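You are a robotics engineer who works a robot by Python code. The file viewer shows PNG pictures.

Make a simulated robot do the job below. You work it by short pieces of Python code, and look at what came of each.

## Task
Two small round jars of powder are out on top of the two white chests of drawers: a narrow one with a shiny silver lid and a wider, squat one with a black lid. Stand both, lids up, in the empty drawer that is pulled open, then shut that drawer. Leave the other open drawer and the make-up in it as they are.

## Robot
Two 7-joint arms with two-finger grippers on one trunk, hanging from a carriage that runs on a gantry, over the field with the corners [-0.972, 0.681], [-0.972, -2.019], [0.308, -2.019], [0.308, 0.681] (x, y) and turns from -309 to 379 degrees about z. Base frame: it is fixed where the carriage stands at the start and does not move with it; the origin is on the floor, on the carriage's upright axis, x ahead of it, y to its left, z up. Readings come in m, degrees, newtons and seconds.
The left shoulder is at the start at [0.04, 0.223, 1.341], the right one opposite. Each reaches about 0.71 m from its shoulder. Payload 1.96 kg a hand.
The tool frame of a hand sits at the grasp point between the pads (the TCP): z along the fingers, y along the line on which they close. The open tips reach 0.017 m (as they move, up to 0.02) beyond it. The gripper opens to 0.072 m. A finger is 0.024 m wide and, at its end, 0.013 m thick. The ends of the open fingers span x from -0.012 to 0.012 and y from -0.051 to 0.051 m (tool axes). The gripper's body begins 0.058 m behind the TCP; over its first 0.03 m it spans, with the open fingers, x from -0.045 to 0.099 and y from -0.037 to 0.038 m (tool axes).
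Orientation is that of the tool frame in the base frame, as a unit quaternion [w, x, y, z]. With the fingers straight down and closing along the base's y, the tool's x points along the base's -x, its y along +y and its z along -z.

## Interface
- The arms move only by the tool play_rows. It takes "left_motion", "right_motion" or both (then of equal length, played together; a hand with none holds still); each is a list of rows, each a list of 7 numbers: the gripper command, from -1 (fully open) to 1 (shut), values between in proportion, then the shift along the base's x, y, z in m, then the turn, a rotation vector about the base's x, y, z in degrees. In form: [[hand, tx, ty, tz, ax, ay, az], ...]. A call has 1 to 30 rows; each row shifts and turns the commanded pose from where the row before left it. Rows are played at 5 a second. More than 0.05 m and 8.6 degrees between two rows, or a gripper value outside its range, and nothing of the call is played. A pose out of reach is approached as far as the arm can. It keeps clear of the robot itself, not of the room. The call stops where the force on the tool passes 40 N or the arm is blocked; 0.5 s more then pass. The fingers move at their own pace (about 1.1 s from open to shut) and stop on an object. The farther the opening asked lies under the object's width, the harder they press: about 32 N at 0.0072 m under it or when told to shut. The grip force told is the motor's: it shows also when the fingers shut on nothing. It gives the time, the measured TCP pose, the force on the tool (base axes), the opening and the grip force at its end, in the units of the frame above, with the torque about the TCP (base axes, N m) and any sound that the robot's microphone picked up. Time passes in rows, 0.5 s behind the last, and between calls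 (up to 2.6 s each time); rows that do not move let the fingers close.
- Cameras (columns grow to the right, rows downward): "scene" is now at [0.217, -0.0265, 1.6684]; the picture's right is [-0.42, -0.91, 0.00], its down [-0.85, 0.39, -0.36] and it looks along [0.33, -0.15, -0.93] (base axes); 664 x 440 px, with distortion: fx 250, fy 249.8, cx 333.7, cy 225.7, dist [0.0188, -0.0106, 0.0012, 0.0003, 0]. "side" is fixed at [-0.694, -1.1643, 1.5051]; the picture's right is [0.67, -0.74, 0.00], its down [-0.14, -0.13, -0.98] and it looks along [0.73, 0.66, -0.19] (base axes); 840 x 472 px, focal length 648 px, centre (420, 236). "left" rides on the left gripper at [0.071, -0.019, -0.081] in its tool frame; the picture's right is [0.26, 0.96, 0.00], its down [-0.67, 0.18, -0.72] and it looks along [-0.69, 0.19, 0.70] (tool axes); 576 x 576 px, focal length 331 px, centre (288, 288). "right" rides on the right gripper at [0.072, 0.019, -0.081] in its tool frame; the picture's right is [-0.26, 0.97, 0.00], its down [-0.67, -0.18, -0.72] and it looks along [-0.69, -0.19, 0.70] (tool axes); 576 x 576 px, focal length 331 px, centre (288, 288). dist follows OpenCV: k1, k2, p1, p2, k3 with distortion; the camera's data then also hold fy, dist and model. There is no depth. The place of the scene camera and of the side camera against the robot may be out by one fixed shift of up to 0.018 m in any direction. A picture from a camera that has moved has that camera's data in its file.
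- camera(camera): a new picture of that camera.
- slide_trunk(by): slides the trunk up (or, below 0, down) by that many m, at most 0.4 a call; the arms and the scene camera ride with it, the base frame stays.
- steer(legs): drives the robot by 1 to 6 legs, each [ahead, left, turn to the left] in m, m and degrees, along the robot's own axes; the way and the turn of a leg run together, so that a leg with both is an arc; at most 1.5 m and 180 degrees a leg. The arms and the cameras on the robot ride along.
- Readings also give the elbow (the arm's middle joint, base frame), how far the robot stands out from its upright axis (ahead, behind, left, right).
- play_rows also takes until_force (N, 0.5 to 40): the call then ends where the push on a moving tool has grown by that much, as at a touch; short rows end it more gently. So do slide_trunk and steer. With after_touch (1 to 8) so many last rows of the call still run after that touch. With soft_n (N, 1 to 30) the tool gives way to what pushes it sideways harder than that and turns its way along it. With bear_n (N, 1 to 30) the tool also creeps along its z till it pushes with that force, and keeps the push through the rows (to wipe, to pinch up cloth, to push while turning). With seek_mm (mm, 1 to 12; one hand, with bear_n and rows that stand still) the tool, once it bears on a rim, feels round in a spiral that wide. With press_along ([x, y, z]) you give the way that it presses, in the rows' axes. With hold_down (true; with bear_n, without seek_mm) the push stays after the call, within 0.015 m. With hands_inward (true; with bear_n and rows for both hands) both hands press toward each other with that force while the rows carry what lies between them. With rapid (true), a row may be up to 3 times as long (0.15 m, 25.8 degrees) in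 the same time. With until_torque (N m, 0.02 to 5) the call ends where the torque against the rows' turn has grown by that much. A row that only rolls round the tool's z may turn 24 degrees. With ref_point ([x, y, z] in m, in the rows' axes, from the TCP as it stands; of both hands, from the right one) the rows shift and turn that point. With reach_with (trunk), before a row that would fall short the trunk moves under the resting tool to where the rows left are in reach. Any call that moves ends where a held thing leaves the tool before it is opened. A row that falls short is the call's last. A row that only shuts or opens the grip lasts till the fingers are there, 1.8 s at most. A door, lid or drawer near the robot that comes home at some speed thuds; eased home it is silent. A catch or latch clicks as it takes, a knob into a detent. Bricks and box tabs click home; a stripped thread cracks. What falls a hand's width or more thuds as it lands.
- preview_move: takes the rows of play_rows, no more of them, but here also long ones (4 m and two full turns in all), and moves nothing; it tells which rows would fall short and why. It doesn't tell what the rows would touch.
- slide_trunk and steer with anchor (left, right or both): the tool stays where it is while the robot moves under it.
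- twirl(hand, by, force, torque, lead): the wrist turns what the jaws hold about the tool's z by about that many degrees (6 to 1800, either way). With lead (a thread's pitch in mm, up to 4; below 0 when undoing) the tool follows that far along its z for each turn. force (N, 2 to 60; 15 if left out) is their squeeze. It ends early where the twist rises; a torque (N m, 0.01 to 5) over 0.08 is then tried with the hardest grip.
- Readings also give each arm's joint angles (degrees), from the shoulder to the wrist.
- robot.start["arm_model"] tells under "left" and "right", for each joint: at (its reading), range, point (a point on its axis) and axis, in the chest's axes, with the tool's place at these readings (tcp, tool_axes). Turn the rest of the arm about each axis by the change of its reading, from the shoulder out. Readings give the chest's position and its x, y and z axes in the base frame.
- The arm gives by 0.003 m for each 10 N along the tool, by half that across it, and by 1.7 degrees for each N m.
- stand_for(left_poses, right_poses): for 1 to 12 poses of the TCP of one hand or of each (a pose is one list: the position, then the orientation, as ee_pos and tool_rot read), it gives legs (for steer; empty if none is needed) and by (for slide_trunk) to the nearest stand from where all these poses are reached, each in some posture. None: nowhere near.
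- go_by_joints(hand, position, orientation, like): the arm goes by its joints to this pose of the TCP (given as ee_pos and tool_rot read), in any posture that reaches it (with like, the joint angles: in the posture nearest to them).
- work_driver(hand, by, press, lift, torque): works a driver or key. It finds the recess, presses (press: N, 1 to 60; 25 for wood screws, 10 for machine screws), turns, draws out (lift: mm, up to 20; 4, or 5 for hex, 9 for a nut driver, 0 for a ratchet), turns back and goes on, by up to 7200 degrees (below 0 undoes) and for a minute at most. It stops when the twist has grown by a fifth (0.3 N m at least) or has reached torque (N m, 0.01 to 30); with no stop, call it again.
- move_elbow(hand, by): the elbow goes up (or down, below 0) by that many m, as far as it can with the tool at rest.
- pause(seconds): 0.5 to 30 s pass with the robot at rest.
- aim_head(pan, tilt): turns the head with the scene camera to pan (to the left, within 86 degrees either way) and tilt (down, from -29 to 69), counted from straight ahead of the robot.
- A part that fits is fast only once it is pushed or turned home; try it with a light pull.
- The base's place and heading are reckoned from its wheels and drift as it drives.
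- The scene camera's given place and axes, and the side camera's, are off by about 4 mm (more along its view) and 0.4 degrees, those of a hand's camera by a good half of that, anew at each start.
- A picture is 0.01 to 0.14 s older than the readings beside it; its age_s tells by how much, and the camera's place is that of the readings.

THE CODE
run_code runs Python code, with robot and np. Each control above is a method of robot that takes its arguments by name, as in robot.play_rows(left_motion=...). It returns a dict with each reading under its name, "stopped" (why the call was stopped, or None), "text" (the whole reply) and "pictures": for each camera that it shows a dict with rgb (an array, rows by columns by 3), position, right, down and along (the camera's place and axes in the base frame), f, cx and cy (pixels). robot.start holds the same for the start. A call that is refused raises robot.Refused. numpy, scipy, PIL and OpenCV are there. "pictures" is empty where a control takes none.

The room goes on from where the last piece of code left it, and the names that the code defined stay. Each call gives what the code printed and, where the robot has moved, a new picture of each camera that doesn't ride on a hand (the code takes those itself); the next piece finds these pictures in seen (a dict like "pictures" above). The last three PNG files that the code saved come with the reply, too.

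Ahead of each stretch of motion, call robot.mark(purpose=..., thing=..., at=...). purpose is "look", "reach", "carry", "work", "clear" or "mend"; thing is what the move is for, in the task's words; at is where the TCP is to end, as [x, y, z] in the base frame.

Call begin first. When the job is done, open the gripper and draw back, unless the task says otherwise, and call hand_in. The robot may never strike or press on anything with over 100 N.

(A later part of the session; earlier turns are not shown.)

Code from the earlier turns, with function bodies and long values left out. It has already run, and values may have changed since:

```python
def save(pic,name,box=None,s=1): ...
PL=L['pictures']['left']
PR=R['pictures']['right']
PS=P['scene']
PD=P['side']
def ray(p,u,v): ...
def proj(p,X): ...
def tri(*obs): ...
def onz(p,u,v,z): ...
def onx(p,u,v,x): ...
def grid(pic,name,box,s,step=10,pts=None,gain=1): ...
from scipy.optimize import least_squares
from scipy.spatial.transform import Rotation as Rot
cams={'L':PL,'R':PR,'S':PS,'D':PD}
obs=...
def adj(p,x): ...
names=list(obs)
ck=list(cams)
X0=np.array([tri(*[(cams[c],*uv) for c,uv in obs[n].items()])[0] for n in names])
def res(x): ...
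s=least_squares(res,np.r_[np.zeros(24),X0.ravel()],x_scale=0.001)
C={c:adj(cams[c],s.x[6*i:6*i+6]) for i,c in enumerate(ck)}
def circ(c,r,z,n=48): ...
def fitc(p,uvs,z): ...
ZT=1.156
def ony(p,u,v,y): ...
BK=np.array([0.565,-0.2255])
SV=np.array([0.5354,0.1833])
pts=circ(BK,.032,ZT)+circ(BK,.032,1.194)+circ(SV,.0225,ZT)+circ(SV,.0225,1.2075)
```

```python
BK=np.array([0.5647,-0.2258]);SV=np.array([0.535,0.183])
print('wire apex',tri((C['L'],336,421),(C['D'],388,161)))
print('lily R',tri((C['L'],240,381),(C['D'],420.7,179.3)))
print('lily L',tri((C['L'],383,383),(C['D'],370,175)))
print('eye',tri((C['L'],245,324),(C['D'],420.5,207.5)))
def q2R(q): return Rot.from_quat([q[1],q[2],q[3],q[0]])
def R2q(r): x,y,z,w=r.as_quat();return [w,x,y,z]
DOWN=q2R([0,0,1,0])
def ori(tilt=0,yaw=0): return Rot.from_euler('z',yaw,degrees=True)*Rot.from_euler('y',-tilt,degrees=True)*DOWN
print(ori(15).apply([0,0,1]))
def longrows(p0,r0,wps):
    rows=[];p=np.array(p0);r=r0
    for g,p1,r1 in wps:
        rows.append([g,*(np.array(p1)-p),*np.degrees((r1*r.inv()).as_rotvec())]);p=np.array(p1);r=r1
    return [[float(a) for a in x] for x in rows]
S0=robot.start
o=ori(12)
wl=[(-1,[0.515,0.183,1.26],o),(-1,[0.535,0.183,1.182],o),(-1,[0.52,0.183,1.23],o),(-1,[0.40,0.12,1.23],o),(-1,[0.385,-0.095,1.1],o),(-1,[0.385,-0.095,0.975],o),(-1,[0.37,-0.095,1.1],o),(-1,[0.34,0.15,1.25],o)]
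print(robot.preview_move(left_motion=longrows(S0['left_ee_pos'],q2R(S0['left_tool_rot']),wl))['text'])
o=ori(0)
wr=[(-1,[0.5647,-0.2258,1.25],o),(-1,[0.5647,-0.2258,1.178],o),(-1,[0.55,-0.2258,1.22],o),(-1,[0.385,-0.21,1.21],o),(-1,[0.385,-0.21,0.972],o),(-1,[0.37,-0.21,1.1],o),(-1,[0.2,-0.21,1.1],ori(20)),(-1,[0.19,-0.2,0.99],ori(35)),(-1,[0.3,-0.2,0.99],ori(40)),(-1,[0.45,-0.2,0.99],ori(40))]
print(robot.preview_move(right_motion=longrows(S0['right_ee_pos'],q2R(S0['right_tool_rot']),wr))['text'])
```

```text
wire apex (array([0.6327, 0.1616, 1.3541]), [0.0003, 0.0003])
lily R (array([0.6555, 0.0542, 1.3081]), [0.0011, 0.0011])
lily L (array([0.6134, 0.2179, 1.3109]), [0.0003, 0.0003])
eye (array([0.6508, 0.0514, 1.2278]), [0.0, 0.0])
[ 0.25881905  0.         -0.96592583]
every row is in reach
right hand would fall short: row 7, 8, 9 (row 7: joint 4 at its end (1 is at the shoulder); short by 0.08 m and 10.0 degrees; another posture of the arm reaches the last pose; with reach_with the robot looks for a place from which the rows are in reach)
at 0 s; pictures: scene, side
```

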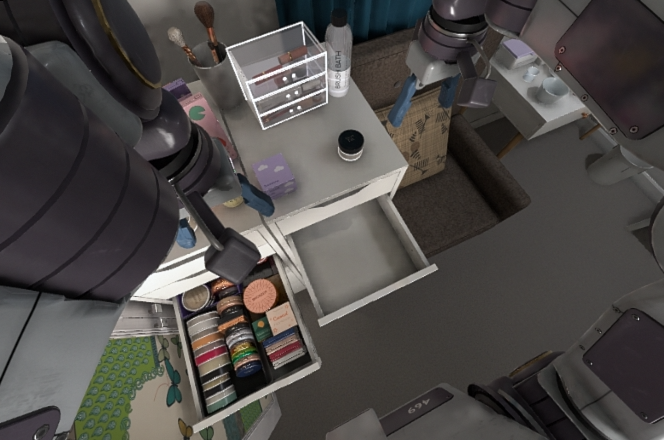

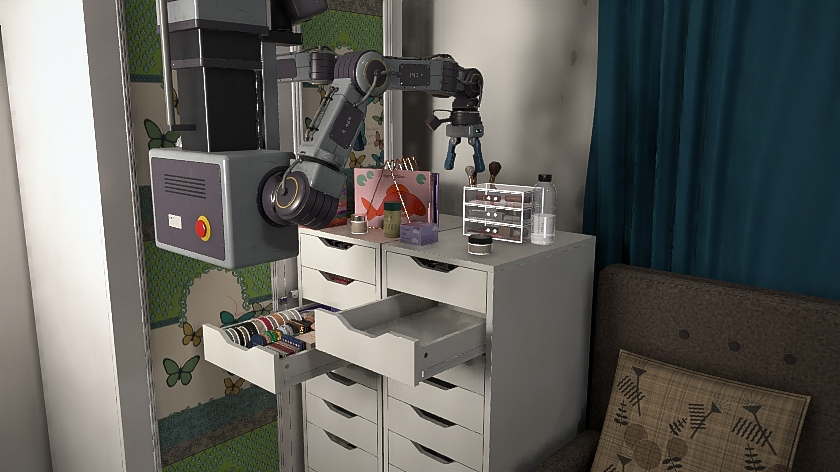

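```python
from scipy.spatial.transform import Slerp
ST=dict(robot.start)
def upd(r):
    ST.update({k:v for k,v in r.items() if k not in('pictures','text')});return r
def pose(h): return np.array(ST[h+'_ee_pos']),q2R(ST[h+'_tool_rot'])
def blend(pts,rad):
    pts=[np.array(p,float) for p in pts];out=[pts[0]]
    for i in range(1,len(pts)-1):
        a,b,c=pts[i-1:i+2];la=np.linalg.norm(a-b);lc=np.linalg.norm(c-b)
        r=rad[i-1] if hasattr(rad,'__len__') else rad
        s=b+(a-b)/la*min(r,la*(0.5 if i>1 else 0.85));e=b+(c-b)/lc*min(r,lc*(0.5 if i<len(pts)-2 else 0.85))
        for t in np.linspace(0,1,25): out.append((1-t)**2*s+2*t*(1-t)*b+t*t*e)
    out.append(pts[-1]);return np.array(out)
def plan(h,pts,r1=None,g=-1,step=0.035,rad=0.05,n=None,rspan=(0,1),start=None,ramp=3):
    p0,r0=start or pose(h)
    if r1 is None:r1=r0
    Q=blend([p0]+list(pts),rad);sl=np.r_[0,np.cumsum(np.linalg.norm(np.diff(Q,axis=0),axis=1))];Ln=sl[-1]
    ang=np.degrees((r1*r0.inv()).magnitude())/(rspan[1]-rspan[0])
    def prof(n):
        k=np.arange(n)+.5;w=np.minimum(1,np.minimum(k,n-k)/ramp);return np.r_[0,np.cumsum(w)]/w.sum()
    if n is None:
        n=2
        while np.diff(prof(n)).max()*Ln>step or np.diff(prof(n)).max()*ang>7: n+=1
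    u=prof(n);Pp=np.c_[[np.interp(u*Ln,sl,Q[:,i]) for i in range(3)]].T
    rv=np.degrees((r1*r0.inv()).as_rotvec());ur=np.clip((u-rspan[0])/(rspan[1]-rspan[0]),0,1)
    return [[float(g),*map(float,Pp[i+1]-Pp[i]),*map(float,rv*(ur[i+1]-ur[i]))] for i in range(n)]
def show(h):
    p,r=pose(h);print(h,p,'z',r.apply([0,0,1]).round(3),'F',ST[h+'_ft_force'],'w',ST[h+'_gripper_width'],'gf',ST[h+'_grip_force'],'j',ST[h+'_joint angles'],'el',ST[h+'_elbow'],'stop',ST['stopped'])
def hcam(h):
    p=robot.camera(camera=h)['pictures'][h];return p
O12=ori(12);AP=O12.apply([0,0,1])
GS=np.array([*SV,1.184])
robot.mark(purpose='reach',thing='narrow jar with the silver lid',at=GS.tolist())
rows=plan('left',[GS-0.13*AP,GS-0.06*AP],O12,step=0.04,rspan=(0,.85))
print(len(rows))
r=upd(robot.play_rows(left_motion=rows));print(r['text'])
p=hcam('left');PL2=p
grid(p,'a.png',(100,100,500,450),3,20,pts=circ(SV,.0235,ZT)+circ(SV,.023,1.2075))
```

```text
11
clock: 2.9
left_ee_pos: [0.5206, 0.1832, 1.2411]
left_tool_rot: [0.103, 0.002, 0.995, 0.002]
left_ft_force: [1.3, 0.4, -0.2]
left_moment: [0.0, 0.03, -0.04]
left_gripper_width: 0.0721
left_grip_force: 0.0
left_joint angles: [137.1, 0.9, 13.7, 75.8, 18.3, -49.0, -6.9]
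left_elbow: [0.2381, 0.2198, 1.5145]
right_ee_pos: [0.4423, -0.2666, 1.3878]
right_tool_rot: [0.0, 0.0, 1.0, 0.001]
right_ft_force: [-1.1, 0.1, 0.5]
right_moment: [0.01, -0.01, -0.01]
right_gripper_width: 0.072
right_grip_force: 0.1
right_joint angles: [156.7, 2.5, -5.9, 74.3, -0.4, -82.3, -6.0]
right_elbow: [0.1687, -0.2392, 1.5685]
left joints allow a turn about the tool's z of: [230.0, -220.0]
trunk travel left (down, up): [-0.744, 0.096]
robot x, y, heading: [-0.0018, 0.0036, -0.0]
stands out: [0.554, 0.094, 0.275, 0.319]
chest position: [-0.0006, 0.0001, 1.3418]
chest axes: [[1.0, 0.0, 0.0], [0.0, 1.0, 0.0], [0.0, 0.0, 1.0]]
head pan, tilt: [-24.9, 68.8]
at 3 s; pictures: scene, side, a.png
```

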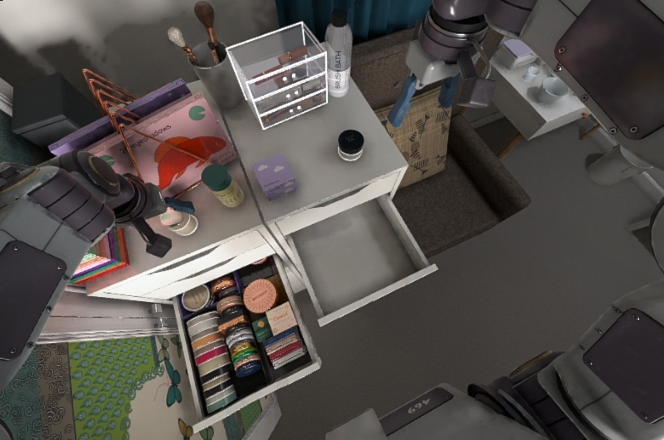

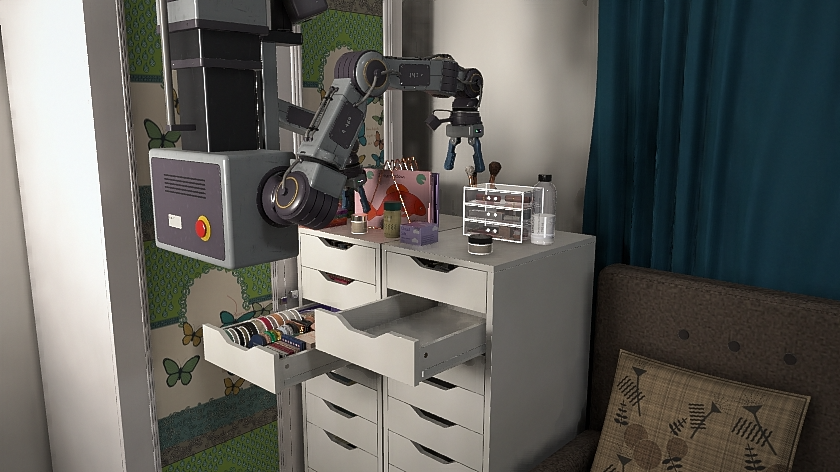

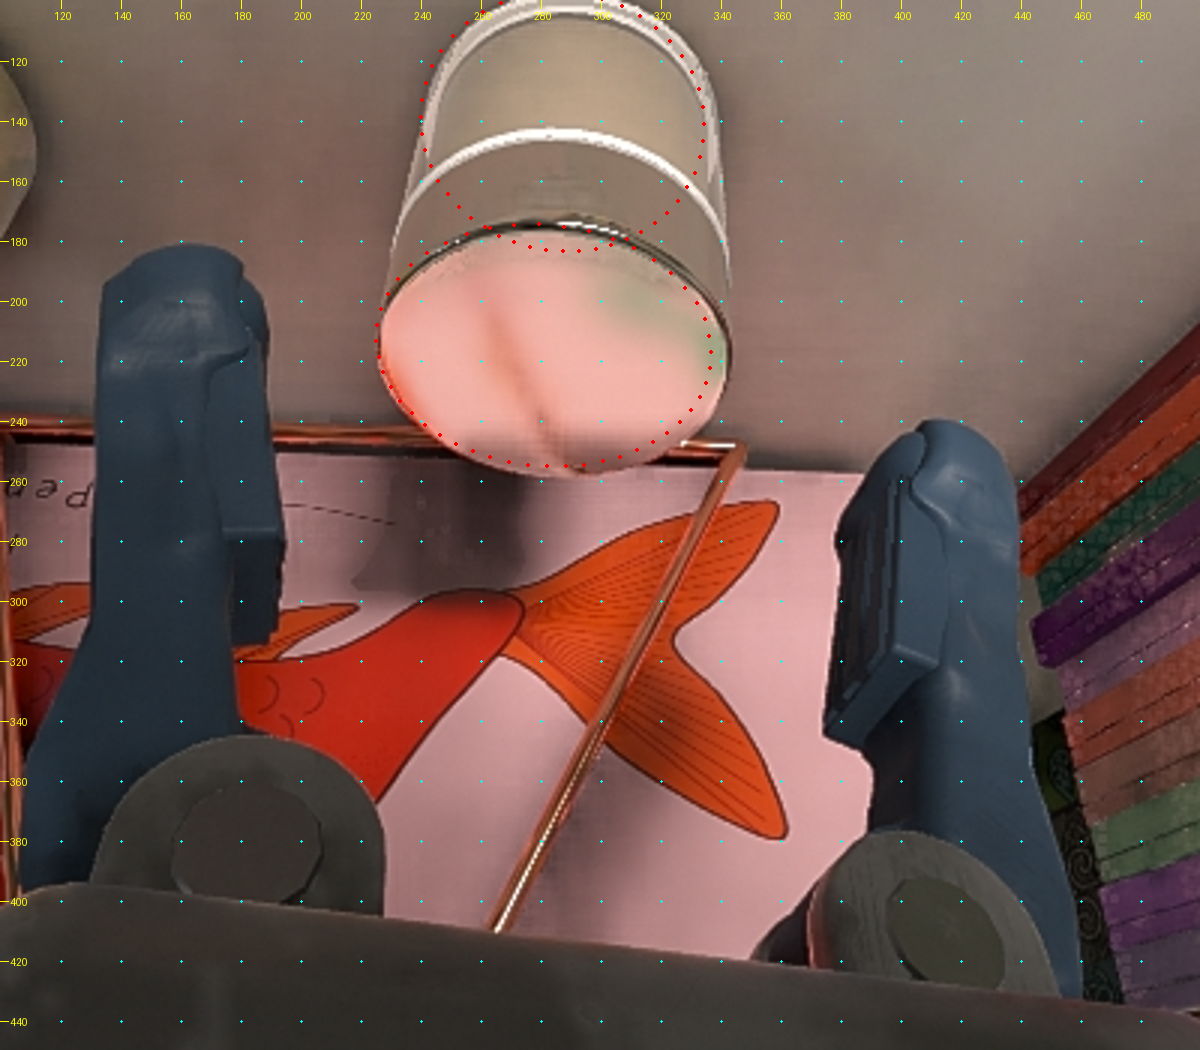

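```python
GS=np.array([0.535,0.184,1.184])
robot.mark(purpose='reach',thing='narrow jar with the silver lid',at=GS.tolist())
rows=plan('left',[GS],O12,step=0.02,ramp=2)+[[1,0,0,0,0,0,0]]
r=upd(robot.play_rows(left_motion=rows));show('left')
p=hcam('left');save(p,'a.png',s=1.5)
```

```text
left [0.536  0.1855 1.1834] z [ 0.211  0.002 -0.978] F [-0.4, 0.1, 0.1] w 0.0532 gf 31.6 j [128.1, 0.8, 13.1, 72.4, 16.7, -42.8, -6.4] el [0.2618, 0.2224, 1.4812] stop None
at 6 s; pictures: scene, side, a.png
```

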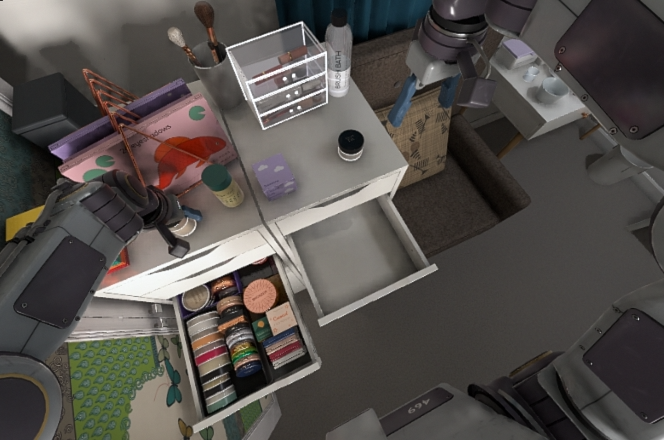

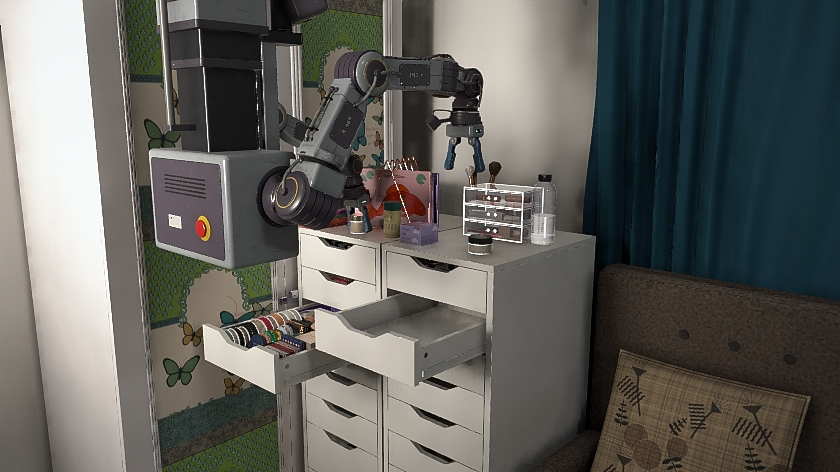

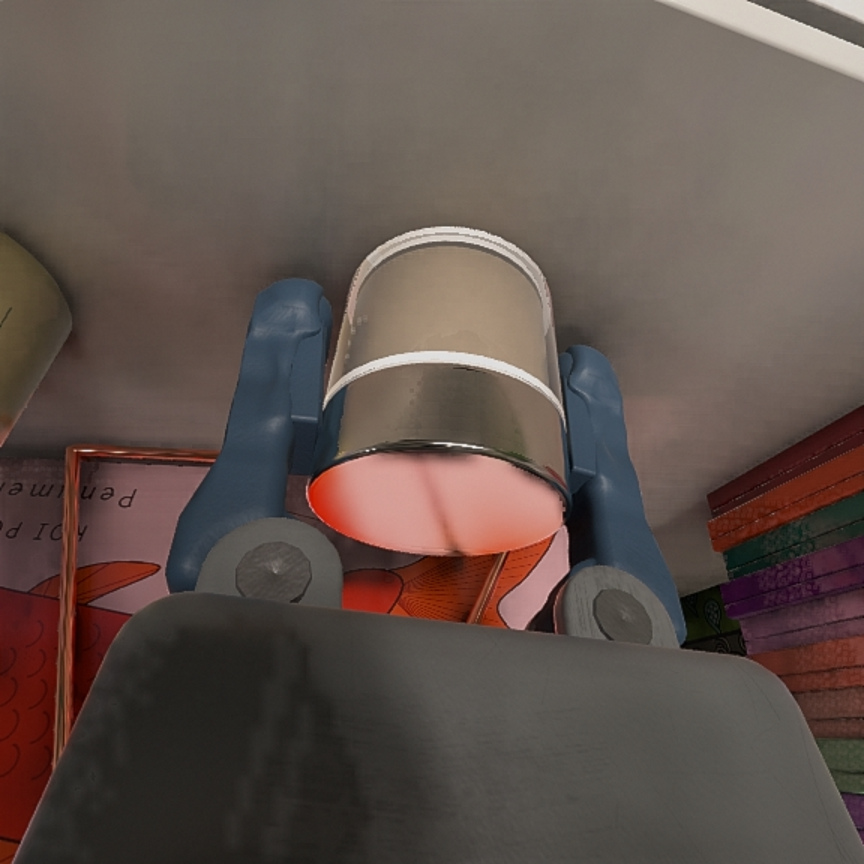

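```python
PL3=p
p0,r0=pose('left')
def totool(p,p0,r0):
    q=dict(p);q['position']=r0.inv().apply(p['position']-p0)
    for k in('right','down','along'):q[k]=r0.inv().apply(p[k])
    return q
TL=totool(PL3,p0,r0);print(TL['position'],TL['along'])
def mirror(p):
    q=dict(p)
    for k in('position','right','down','along'):q[k]=p[k]*np.array([1,-1,1])
    return q
print('rear near open',tri((TL,398,315),(mirror(TL),192,276)))
print('rear far open',tri((TL,374,344),(mirror(TL),193,311)))
print('pivot',tri((TL,414,410),(mirror(TL),182,381)))
print('tip',tri((TL,410,240),(mirror(TL),168,181)))
print('rear near grip',tri((TL,574/1.5,469/1.5),(mirror(TL),318/1.5,419/1.5)))
grid(PL2,'a.png',(120,170,460,380),4,10)
grid(PL3,'b.png',(120,140,460,380),4,10,pts=circ([.535,.1855],.024,ZT)+circ([.535,.1855],.024,1.2075))
```

```text
[ 0.07159864 -0.02019685 -0.07993255] [-0.69143615  0.18603483  0.69814433]
rear near open (array([ 0.0101,  0.0285, -0.0201]), [0.0001, 0.0001])
rear far open (array([-0.0031,  0.0274, -0.0209]), [0.0004, 0.0004])
pivot (array([ 0.0107,  0.0247, -0.0485]), [0.0, 0.0])
tip (array([0.0096, 0.0444, 0.0207]), [0.0004, 0.0004])
rear near grip (array([ 0.0104,  0.0236, -0.0205]), [0.0002, 0.0002])
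at 6 s; pictures: a.png, b.png
```

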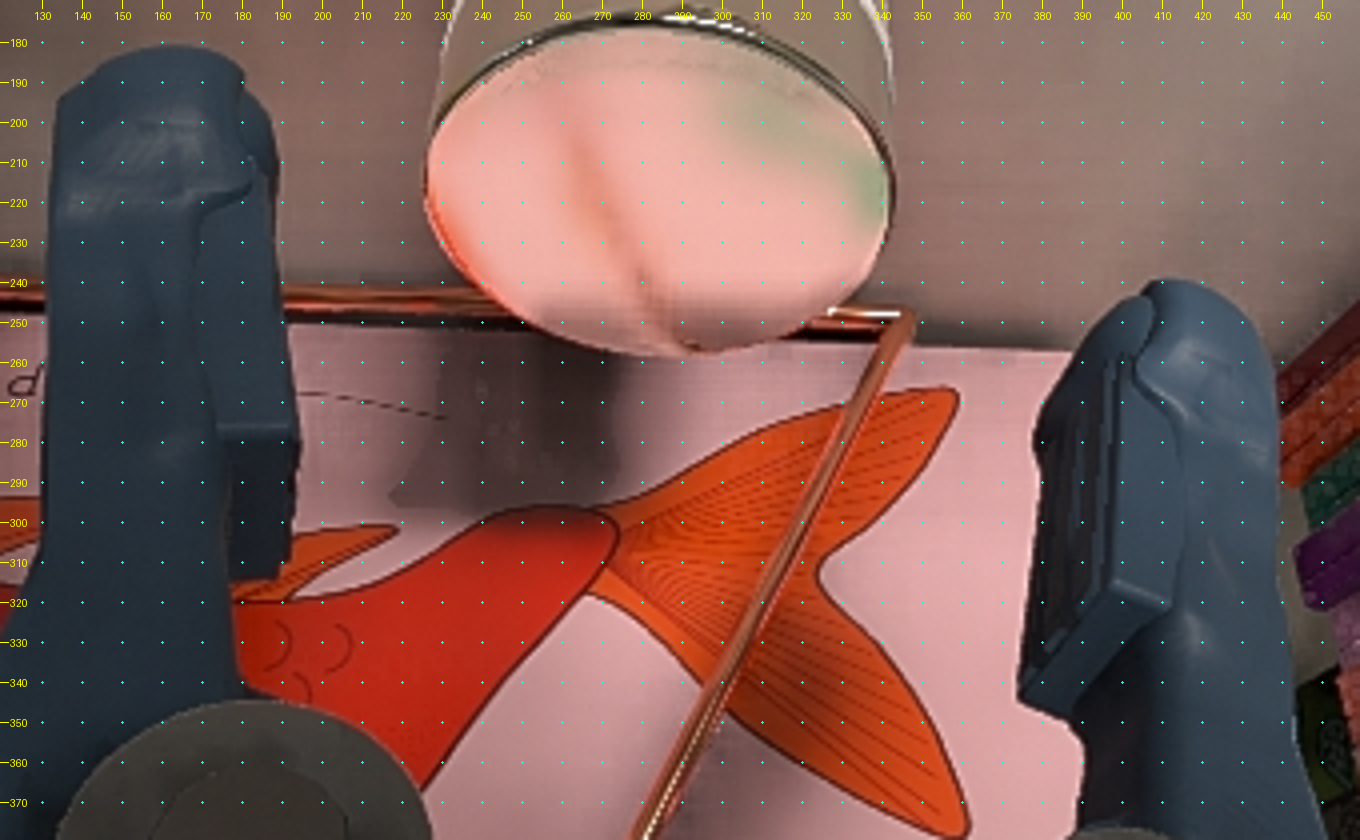

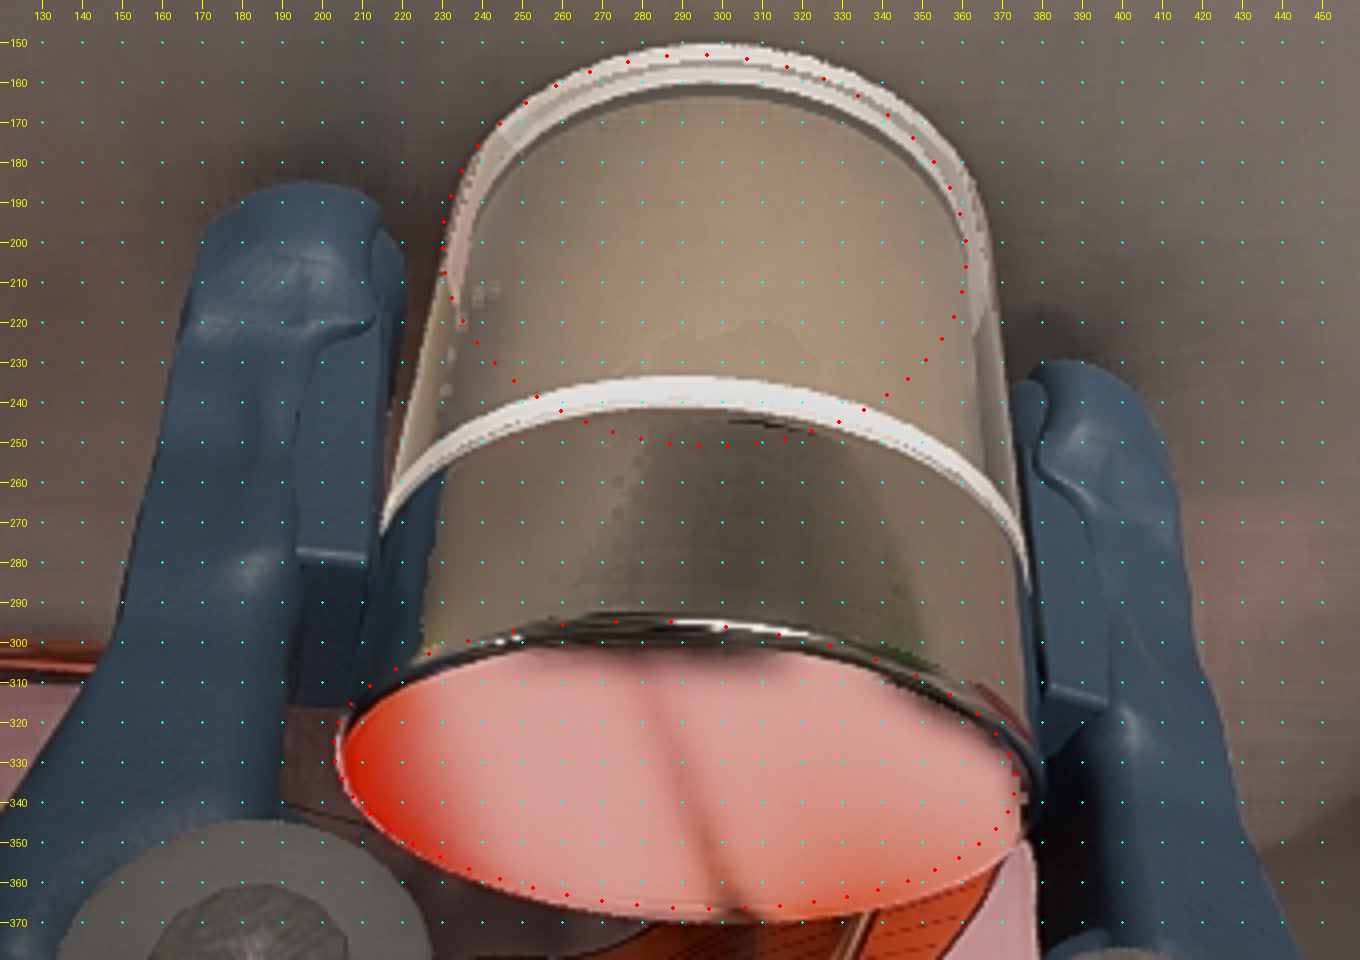

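```python
PSV=np.array([0.385,-0.095,0.9805])
robot.mark(purpose='carry',thing='narrow jar with the silver lid',at=PSV.tolist())
rows=plan('left',[[0.531,0.185,1.222],[0.41,0.06,1.222],[0.385,-0.095,1.12],[0.385,-0.095,0.995]],O12,g=1,step=0.036,rad=[0.025,0.07,0.07])
print(len(rows))
pv=robot.preview_move(left_motion=rows)['text'];print(pv)
if 'every row' in pv:
    r=upd(robot.play_rows(left_motion=rows));show('left')
    p=hcam('left');save(p,'a.png',s=1.5)
```

```text
17
every row is in reach
left [ 0.3837 -0.0974  0.9956] z [ 0.207 -0.003 -0.978] F [-0.1, 0.2, -0.2] w 0.0532 gf 31.0 j [68.3, -23.3, 97.0, 39.3, 76.2, 34.6, -33.5] el [0.2528, 0.0965, 1.2593] stop None
at 9 s; pictures: scene, side, a.png
```

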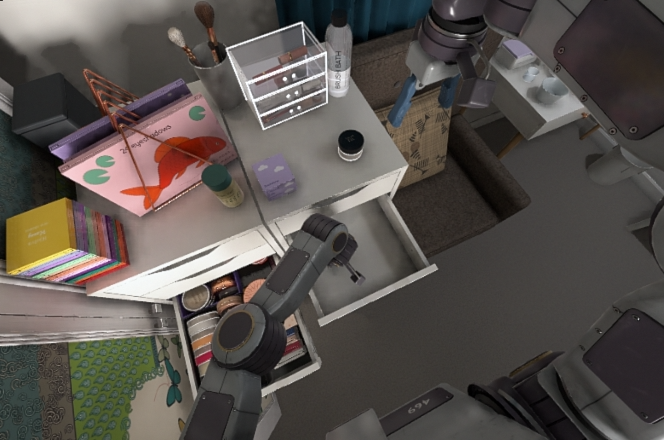

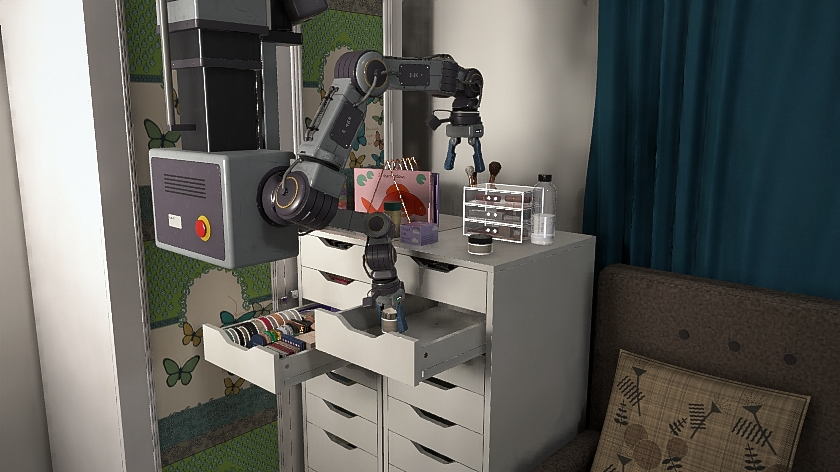

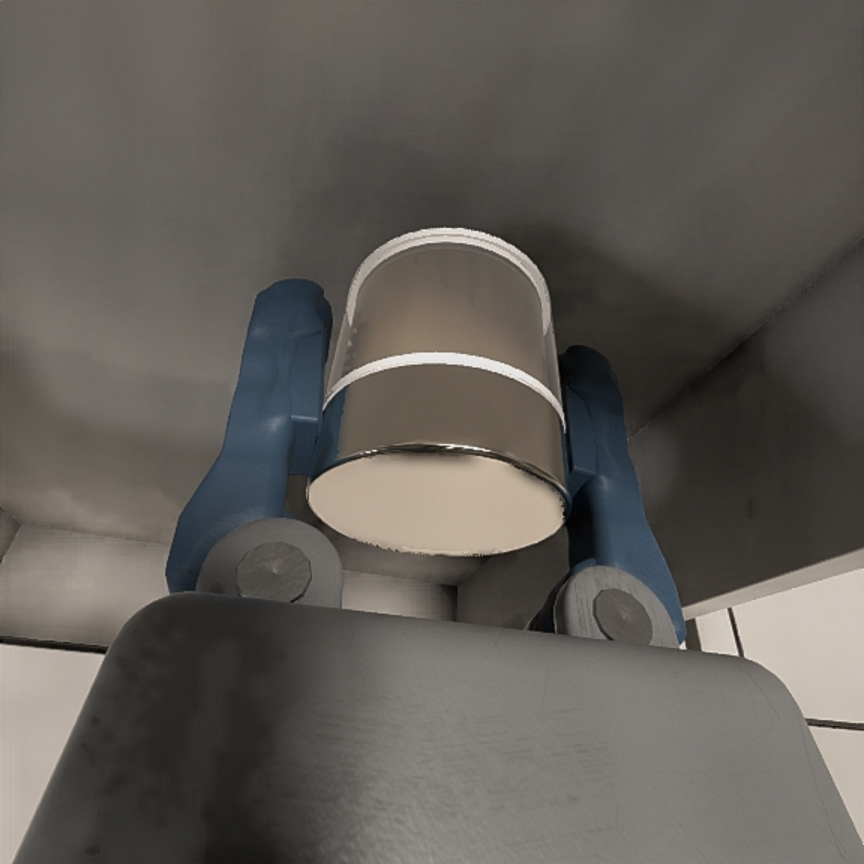

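```python
rows=[[1,0,0,-0.003,0,0,0]]*9
print(robot.preview_move(left_motion=rows)['text'])
r=upd(robot.play_rows(left_motion=rows,until_force=3));show('left');print(r['text'][:300])
p=hcam('left');save(p,'a.png',s=1.5)
```

```text
every row is in reach
left [ 0.3865 -0.0963  0.9789] z [ 0.207 -0.001 -0.978] F [0.5, 0.3, 1.9] w 0.0532 gf 31.2 j [63.0, -23.4, 103.7, 35.6, 72.2, 43.0, -42.4] el [0.2463, 0.0927, 1.2439] stop stopped in row 8 (left hand): the force on the tool changed by as much as was asked; the commanded pose now lies on the row's line, as far along as the tool got
clock: 11.4
left_ee_pos: [0.3865, -0.0963, 0.9789]
left_tool_rot: [0.104, -0.003, 0.995, -0.001]
left_ft_force: [0.5, 0.3, 1.9]
left_moment: [0.03, 0.01, 0.0]
left_gripper_width: 0.0532
left_grip_force: 31.2
left_joint angles: [63.0, -23.4, 103.7, 35.6, 72.2, 43.0, -42.4]
left_elbow: [0.2463, 0.0927
at 11 s; pictures: scene, side, a.png
```

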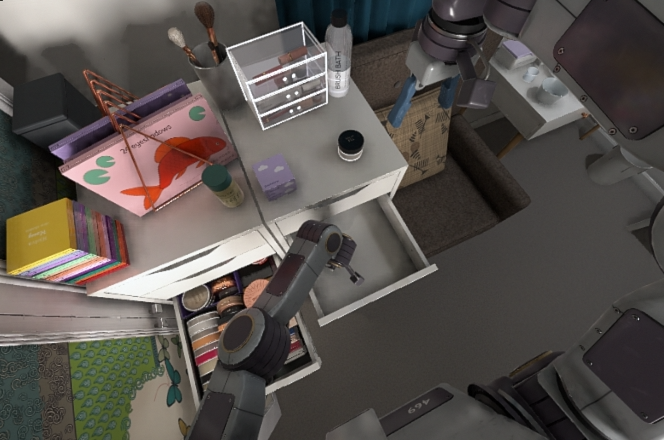

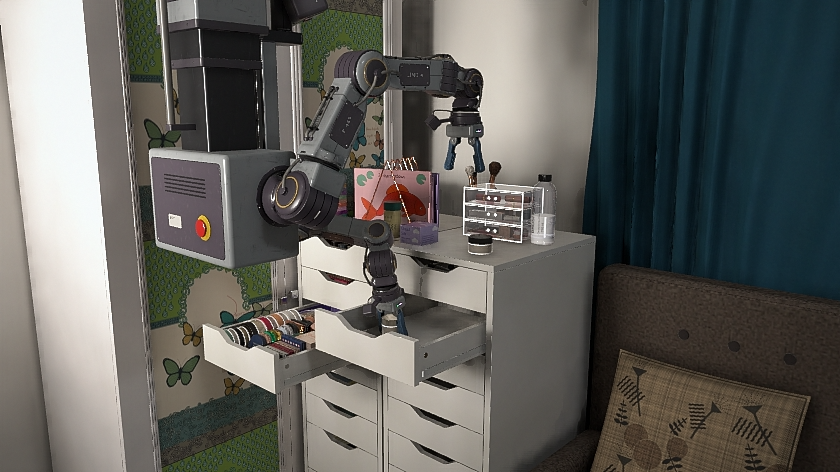

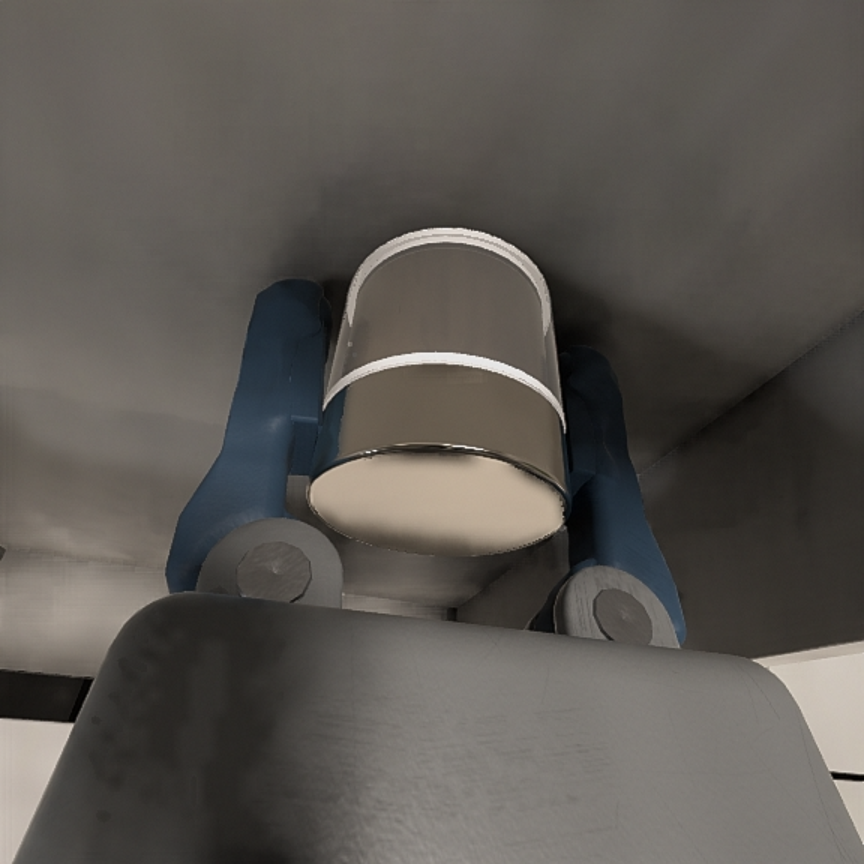

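```python
ZF=0.9789-(1.1834-ZT)
PK=[0.38,0.14,1.22]
robot.mark(purpose='clear',thing='narrow jar with the silver lid',at=PK)
rows=[[-1,0,0,0,0,0,0]]+plan('left',[[0.378,-0.096,1.12],PK],O12,g=-1,step=0.04,rad=0.06)
pv=robot.preview_move(left_motion=rows)['text'];print(pv,len(rows))
if 'every row' in pv:
    r=upd(robot.play_rows(left_motion=rows));show('left')
    p=robot.camera(camera='scene')['pictures']['scene'];save(p,'a.png',(220,110,460,340),4)
```

```text
every row is in reach 14
left [0.3805 0.1407 1.2206] z [ 0.207 -0.004 -0.978] F [0.3, 0.8, -0.3] w 0.0717 gf 0.0 j [131.1, 28.5, 64.8, 114.7, 69.6, -18.7, -6.1] el [0.2285, 0.3249, 1.49] stop None
at 15 s; pictures: scene, side, a.png
```

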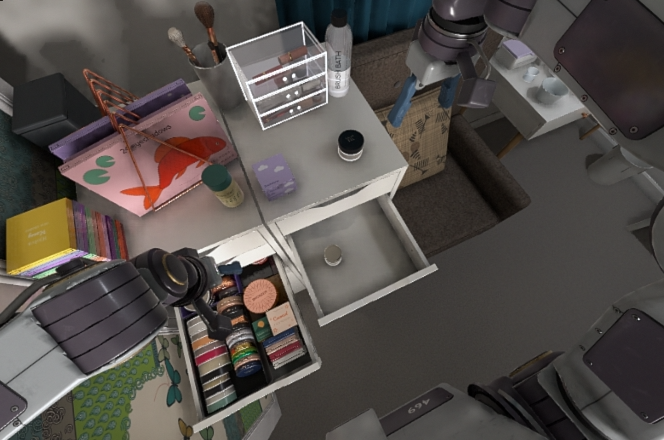

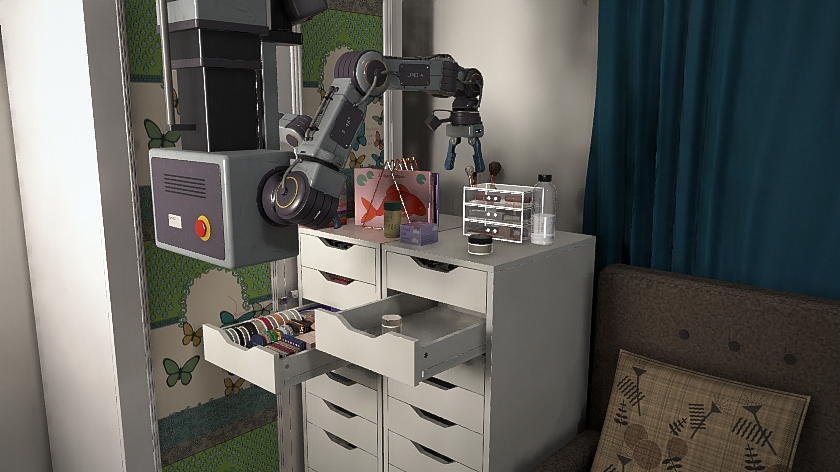

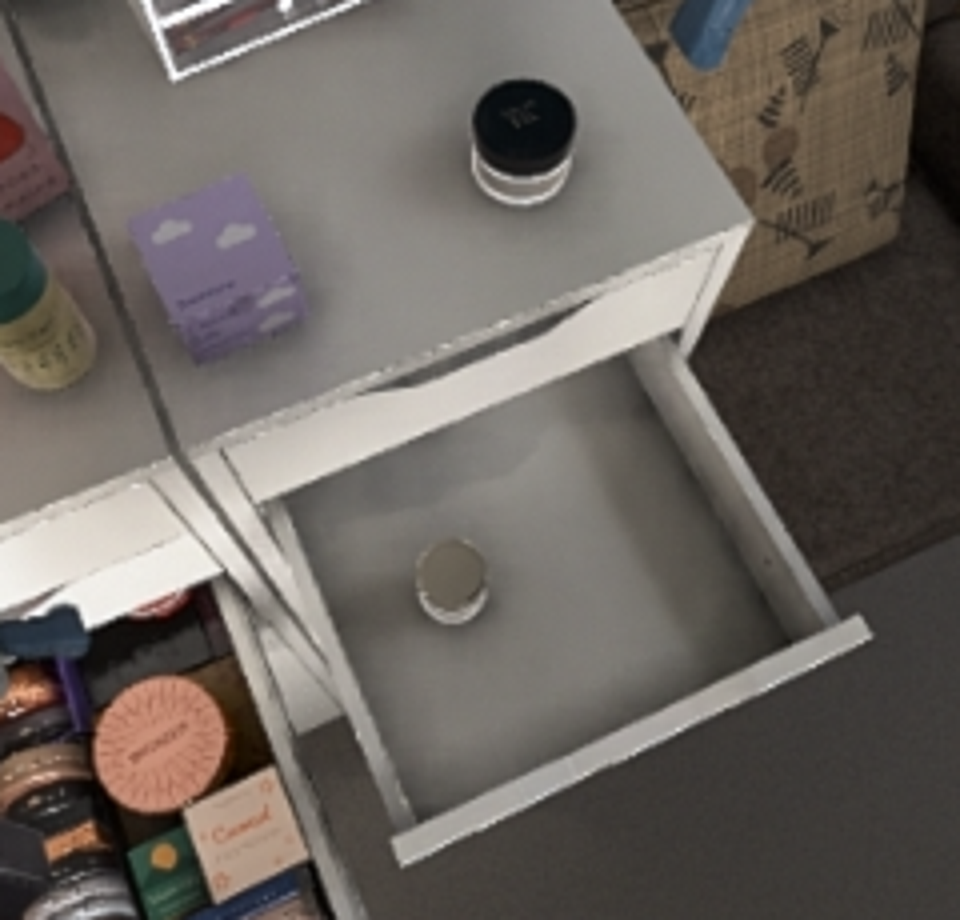

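```python
O8=ori(8);A8=O8.apply([0,0,1])
GB=np.array([*BK,1.193])
robot.mark(purpose='reach',thing='squat jar with the black lid',at=GB.tolist())
rows=plan('right',[GB-0.11*A8,GB-0.04*A8],O8,step=0.04,rspan=(0,.85))
r=upd(robot.play_rows(right_motion=rows));show('right')
PR2=hcam('right')
grid(PR2,'a.png',(120,60,470,380),4,10,pts=circ(BK,.030,ZT)+circ(BK,.0306,1.194))
```

```text
right [ 0.5588 -0.2257  1.2322] z [ 0.136 -0.    -0.991] F [-0.1, 0.1, -0.5] w 0.072 gf 0.1 j [125.3, 0.5, 0.6, 55.1, 1.7, -62.3, -1.6] el [0.2707, -0.2254, 1.4702] stop None
at 17 s; pictures: scene, side, a.png
```

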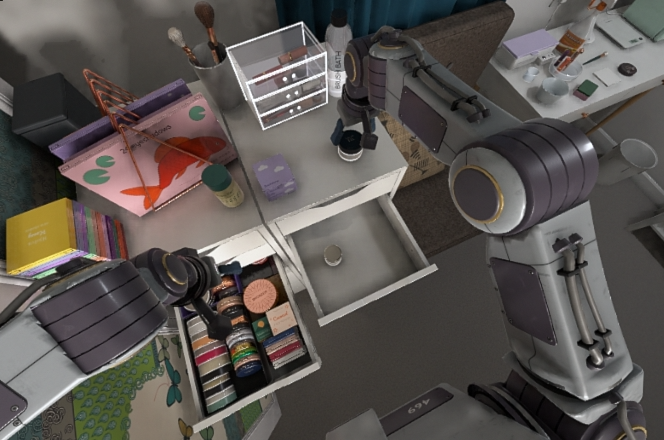

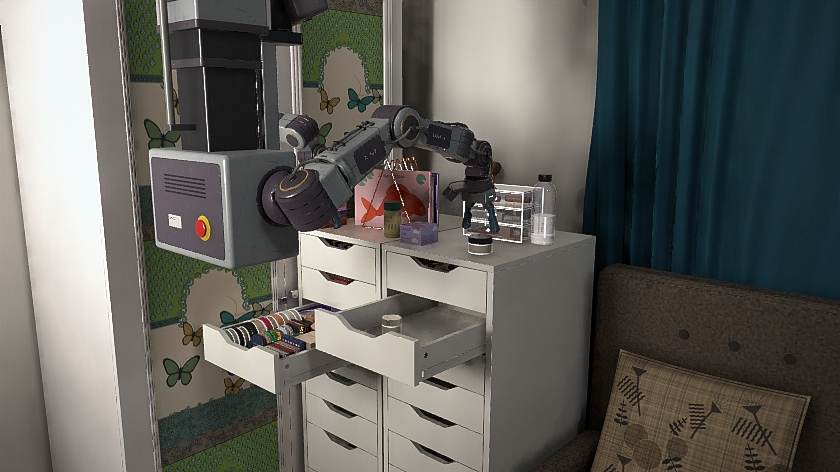

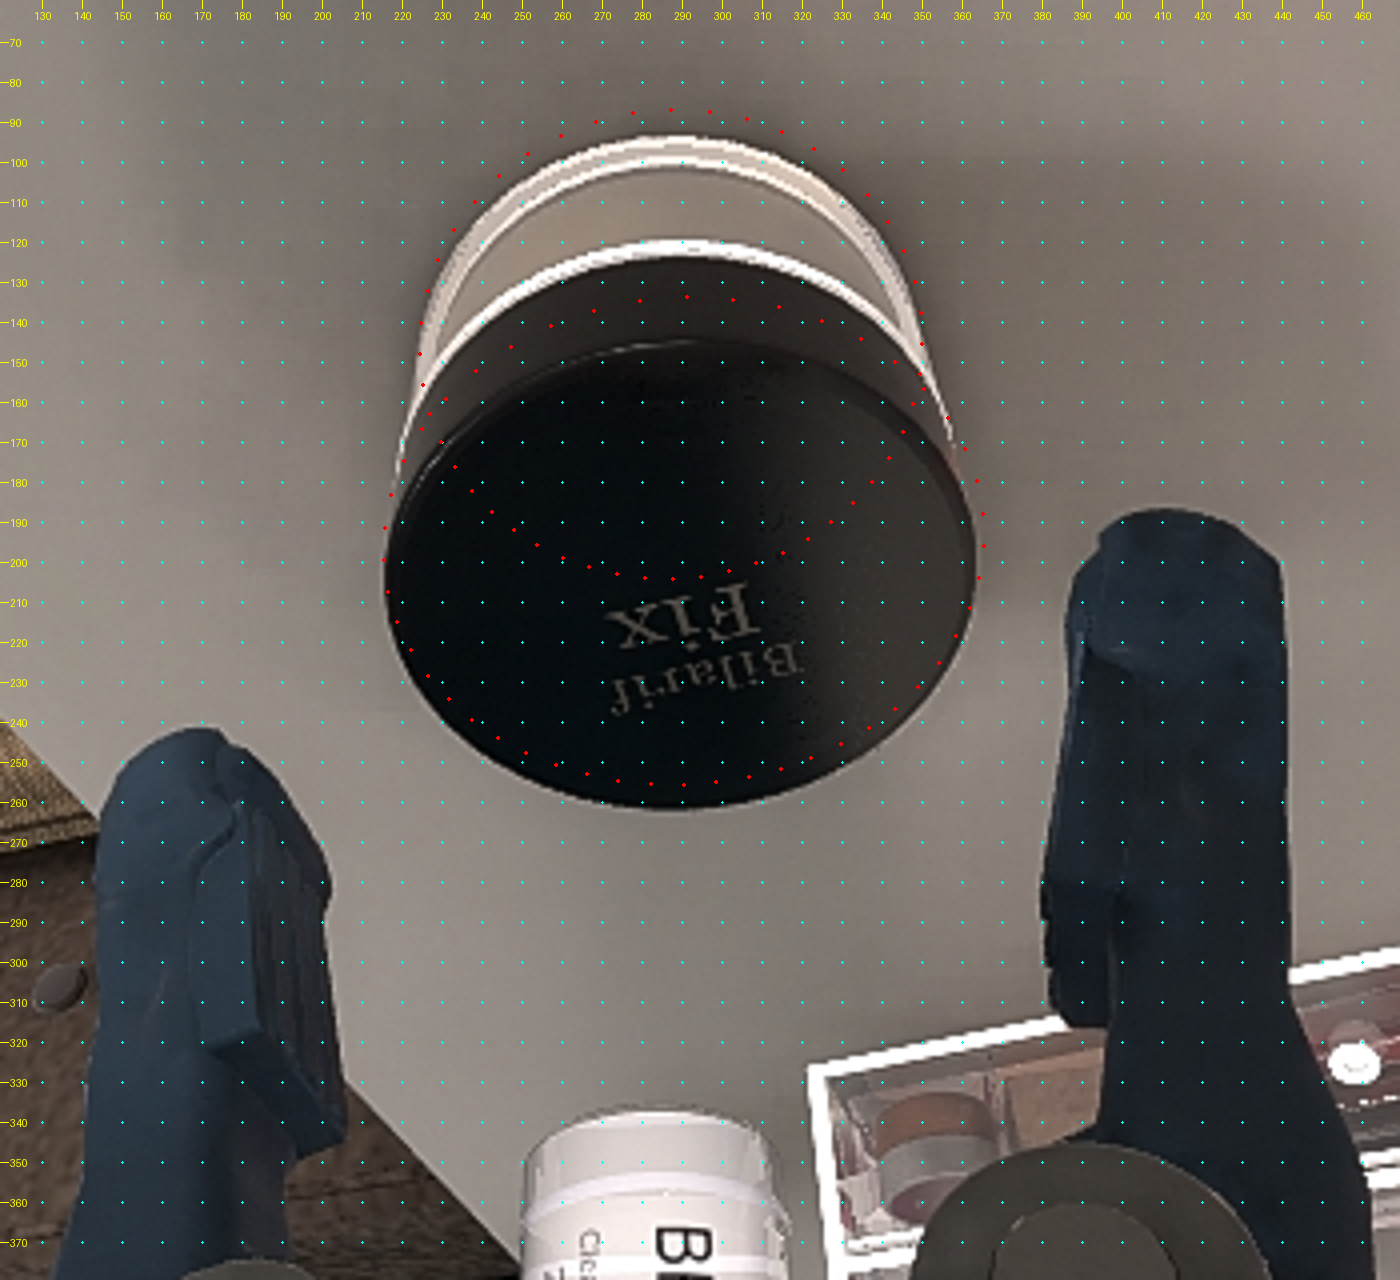

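```python
print(fitc(PR2,[(215.3,204),(230,241),(260,258.5),(287,262),(330,251.5),(364,200),(350,166),(295,143.5),(250,154)],1.194))
print(fitc(PR2,[(225,140),(240,111.5),(265,96.8),(288,93),(320,100),(343,122)],ZT))
p0,r0=pose('right');TR=totool(PR2,p0,r0);print(TR['position'])
print('rear near open',tri((TR,184,317),(mirror(TR),380,280)))
print('rear far open',tri((TR,206,344),(mirror(TR),382,312)))
print('tip',tri((TR,170,241),(mirror(TR),408,186.3)))
print('pivot',tri((TR,170,406),(mirror(TR),391,379)))
print('fix',tri((PR,363,219.5),(PR2,291,214)))
print('acr',tri((PR,362.5,301.5),(PR2,323,327)))
for X in([0,0,0],[0,0,.0386]):print(proj(TR,X))
sd=dict(C['D']);sd['rgb']=seen['side']['rgb']
grid(sd,'a.png',(440,190,520,265),12,pts=[p0+r0.apply([x,y,0.017]) for x in(-.012,.012) for y in(-.051,-.038,.038,.051)]+circ(BK,.0306,1.194))
```

```text
[ 0.5686 -0.2273  0.0312]
[ 0.5675 -0.2267  0.0309]
[ 0.07133726  0.01824666 -0.08152739]
rear near open (array([ 0.0147, -0.0247, -0.0274]), [0.0001, 0.0001])
rear far open (array([ 0.0024, -0.0245, -0.0272]), [0.0004, 0.0004])
tip (array([ 0.0131, -0.0403,  0.0112]), [0.0001, 0.0001])
pivot (array([ 0.0147, -0.022 , -0.0517]), [0.0001, 0.0001])
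fix (array([ 0.5663, -0.2265,  1.1965]), [0.0005, 0.0005])
acr (array([ 0.7299, -0.2386,  1.1584]), [0.0, 0.0])
[291.09534767 267.1459743 ]
[290.52307768 204.31372519]
at 17 s; pictures: a.png
```

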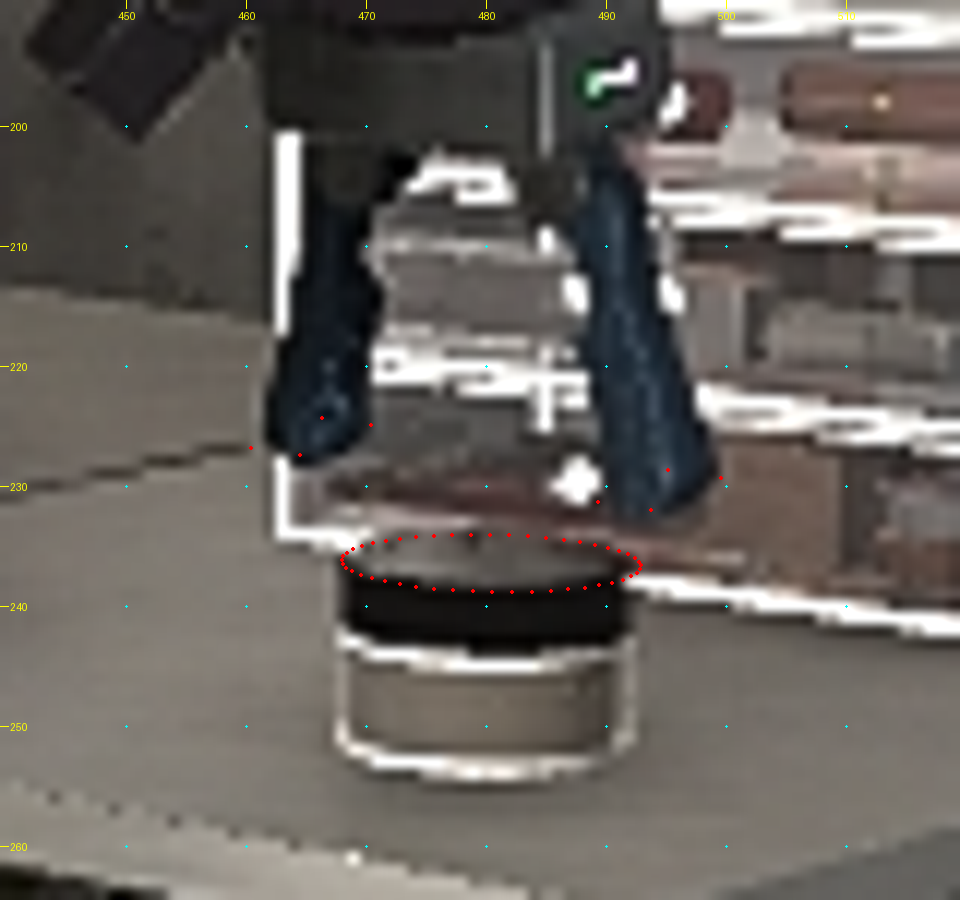

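```python
GB=np.array([0.5665,-0.2263,1.1945])
robot.mark(purpose='reach',thing='squat jar with the black lid',at=GB.tolist())
rows=plan('right',[GB],O8,step=0.012,ramp=2)
r=upd(robot.play_rows(right_motion=rows));show('right')
pa=hcam('right');save(pa,'a.png',(100,100,476,420),3)
if r['stopped'] is None and np.linalg.norm(r['right_ft_force'])<3 and np.linalg.norm(pose('right')[0]-GB)<0.003:
    r=upd(robot.play_rows(right_motion=[[1,0,0,0,0,0,0]]));show('right')
    PR3=hcam('right');save(PR3,'b.png',(100,100,476,420),3)
    p=robot.camera(camera='side')['pictures']['side'];save(p,'c.png',(440,190,520,265),10)
```

```text
right [ 0.5651 -0.2268  1.1941] z [ 0.142 -0.004 -0.99 ] F [1.0, -1.0, -0.4] w 0.072 gf 0.0 j [120.3, 0.4, 0.6, 53.8, 1.7, -58.3, -1.5] el [0.2792, -0.2241, 1.4513] stop None
right [ 0.5651 -0.2267  1.1944] z [ 0.142 -0.002 -0.99 ] F [0.1, -0.2, -1.0] w 0.0645 gf 29.9 j [120.3, 0.4, 0.6, 53.8, 1.7, -58.3, -1.5] el [0.2792, -0.2241, 1.4513] stop None
at 20 s; pictures: scene, side, a.png, b.png, c.png
```

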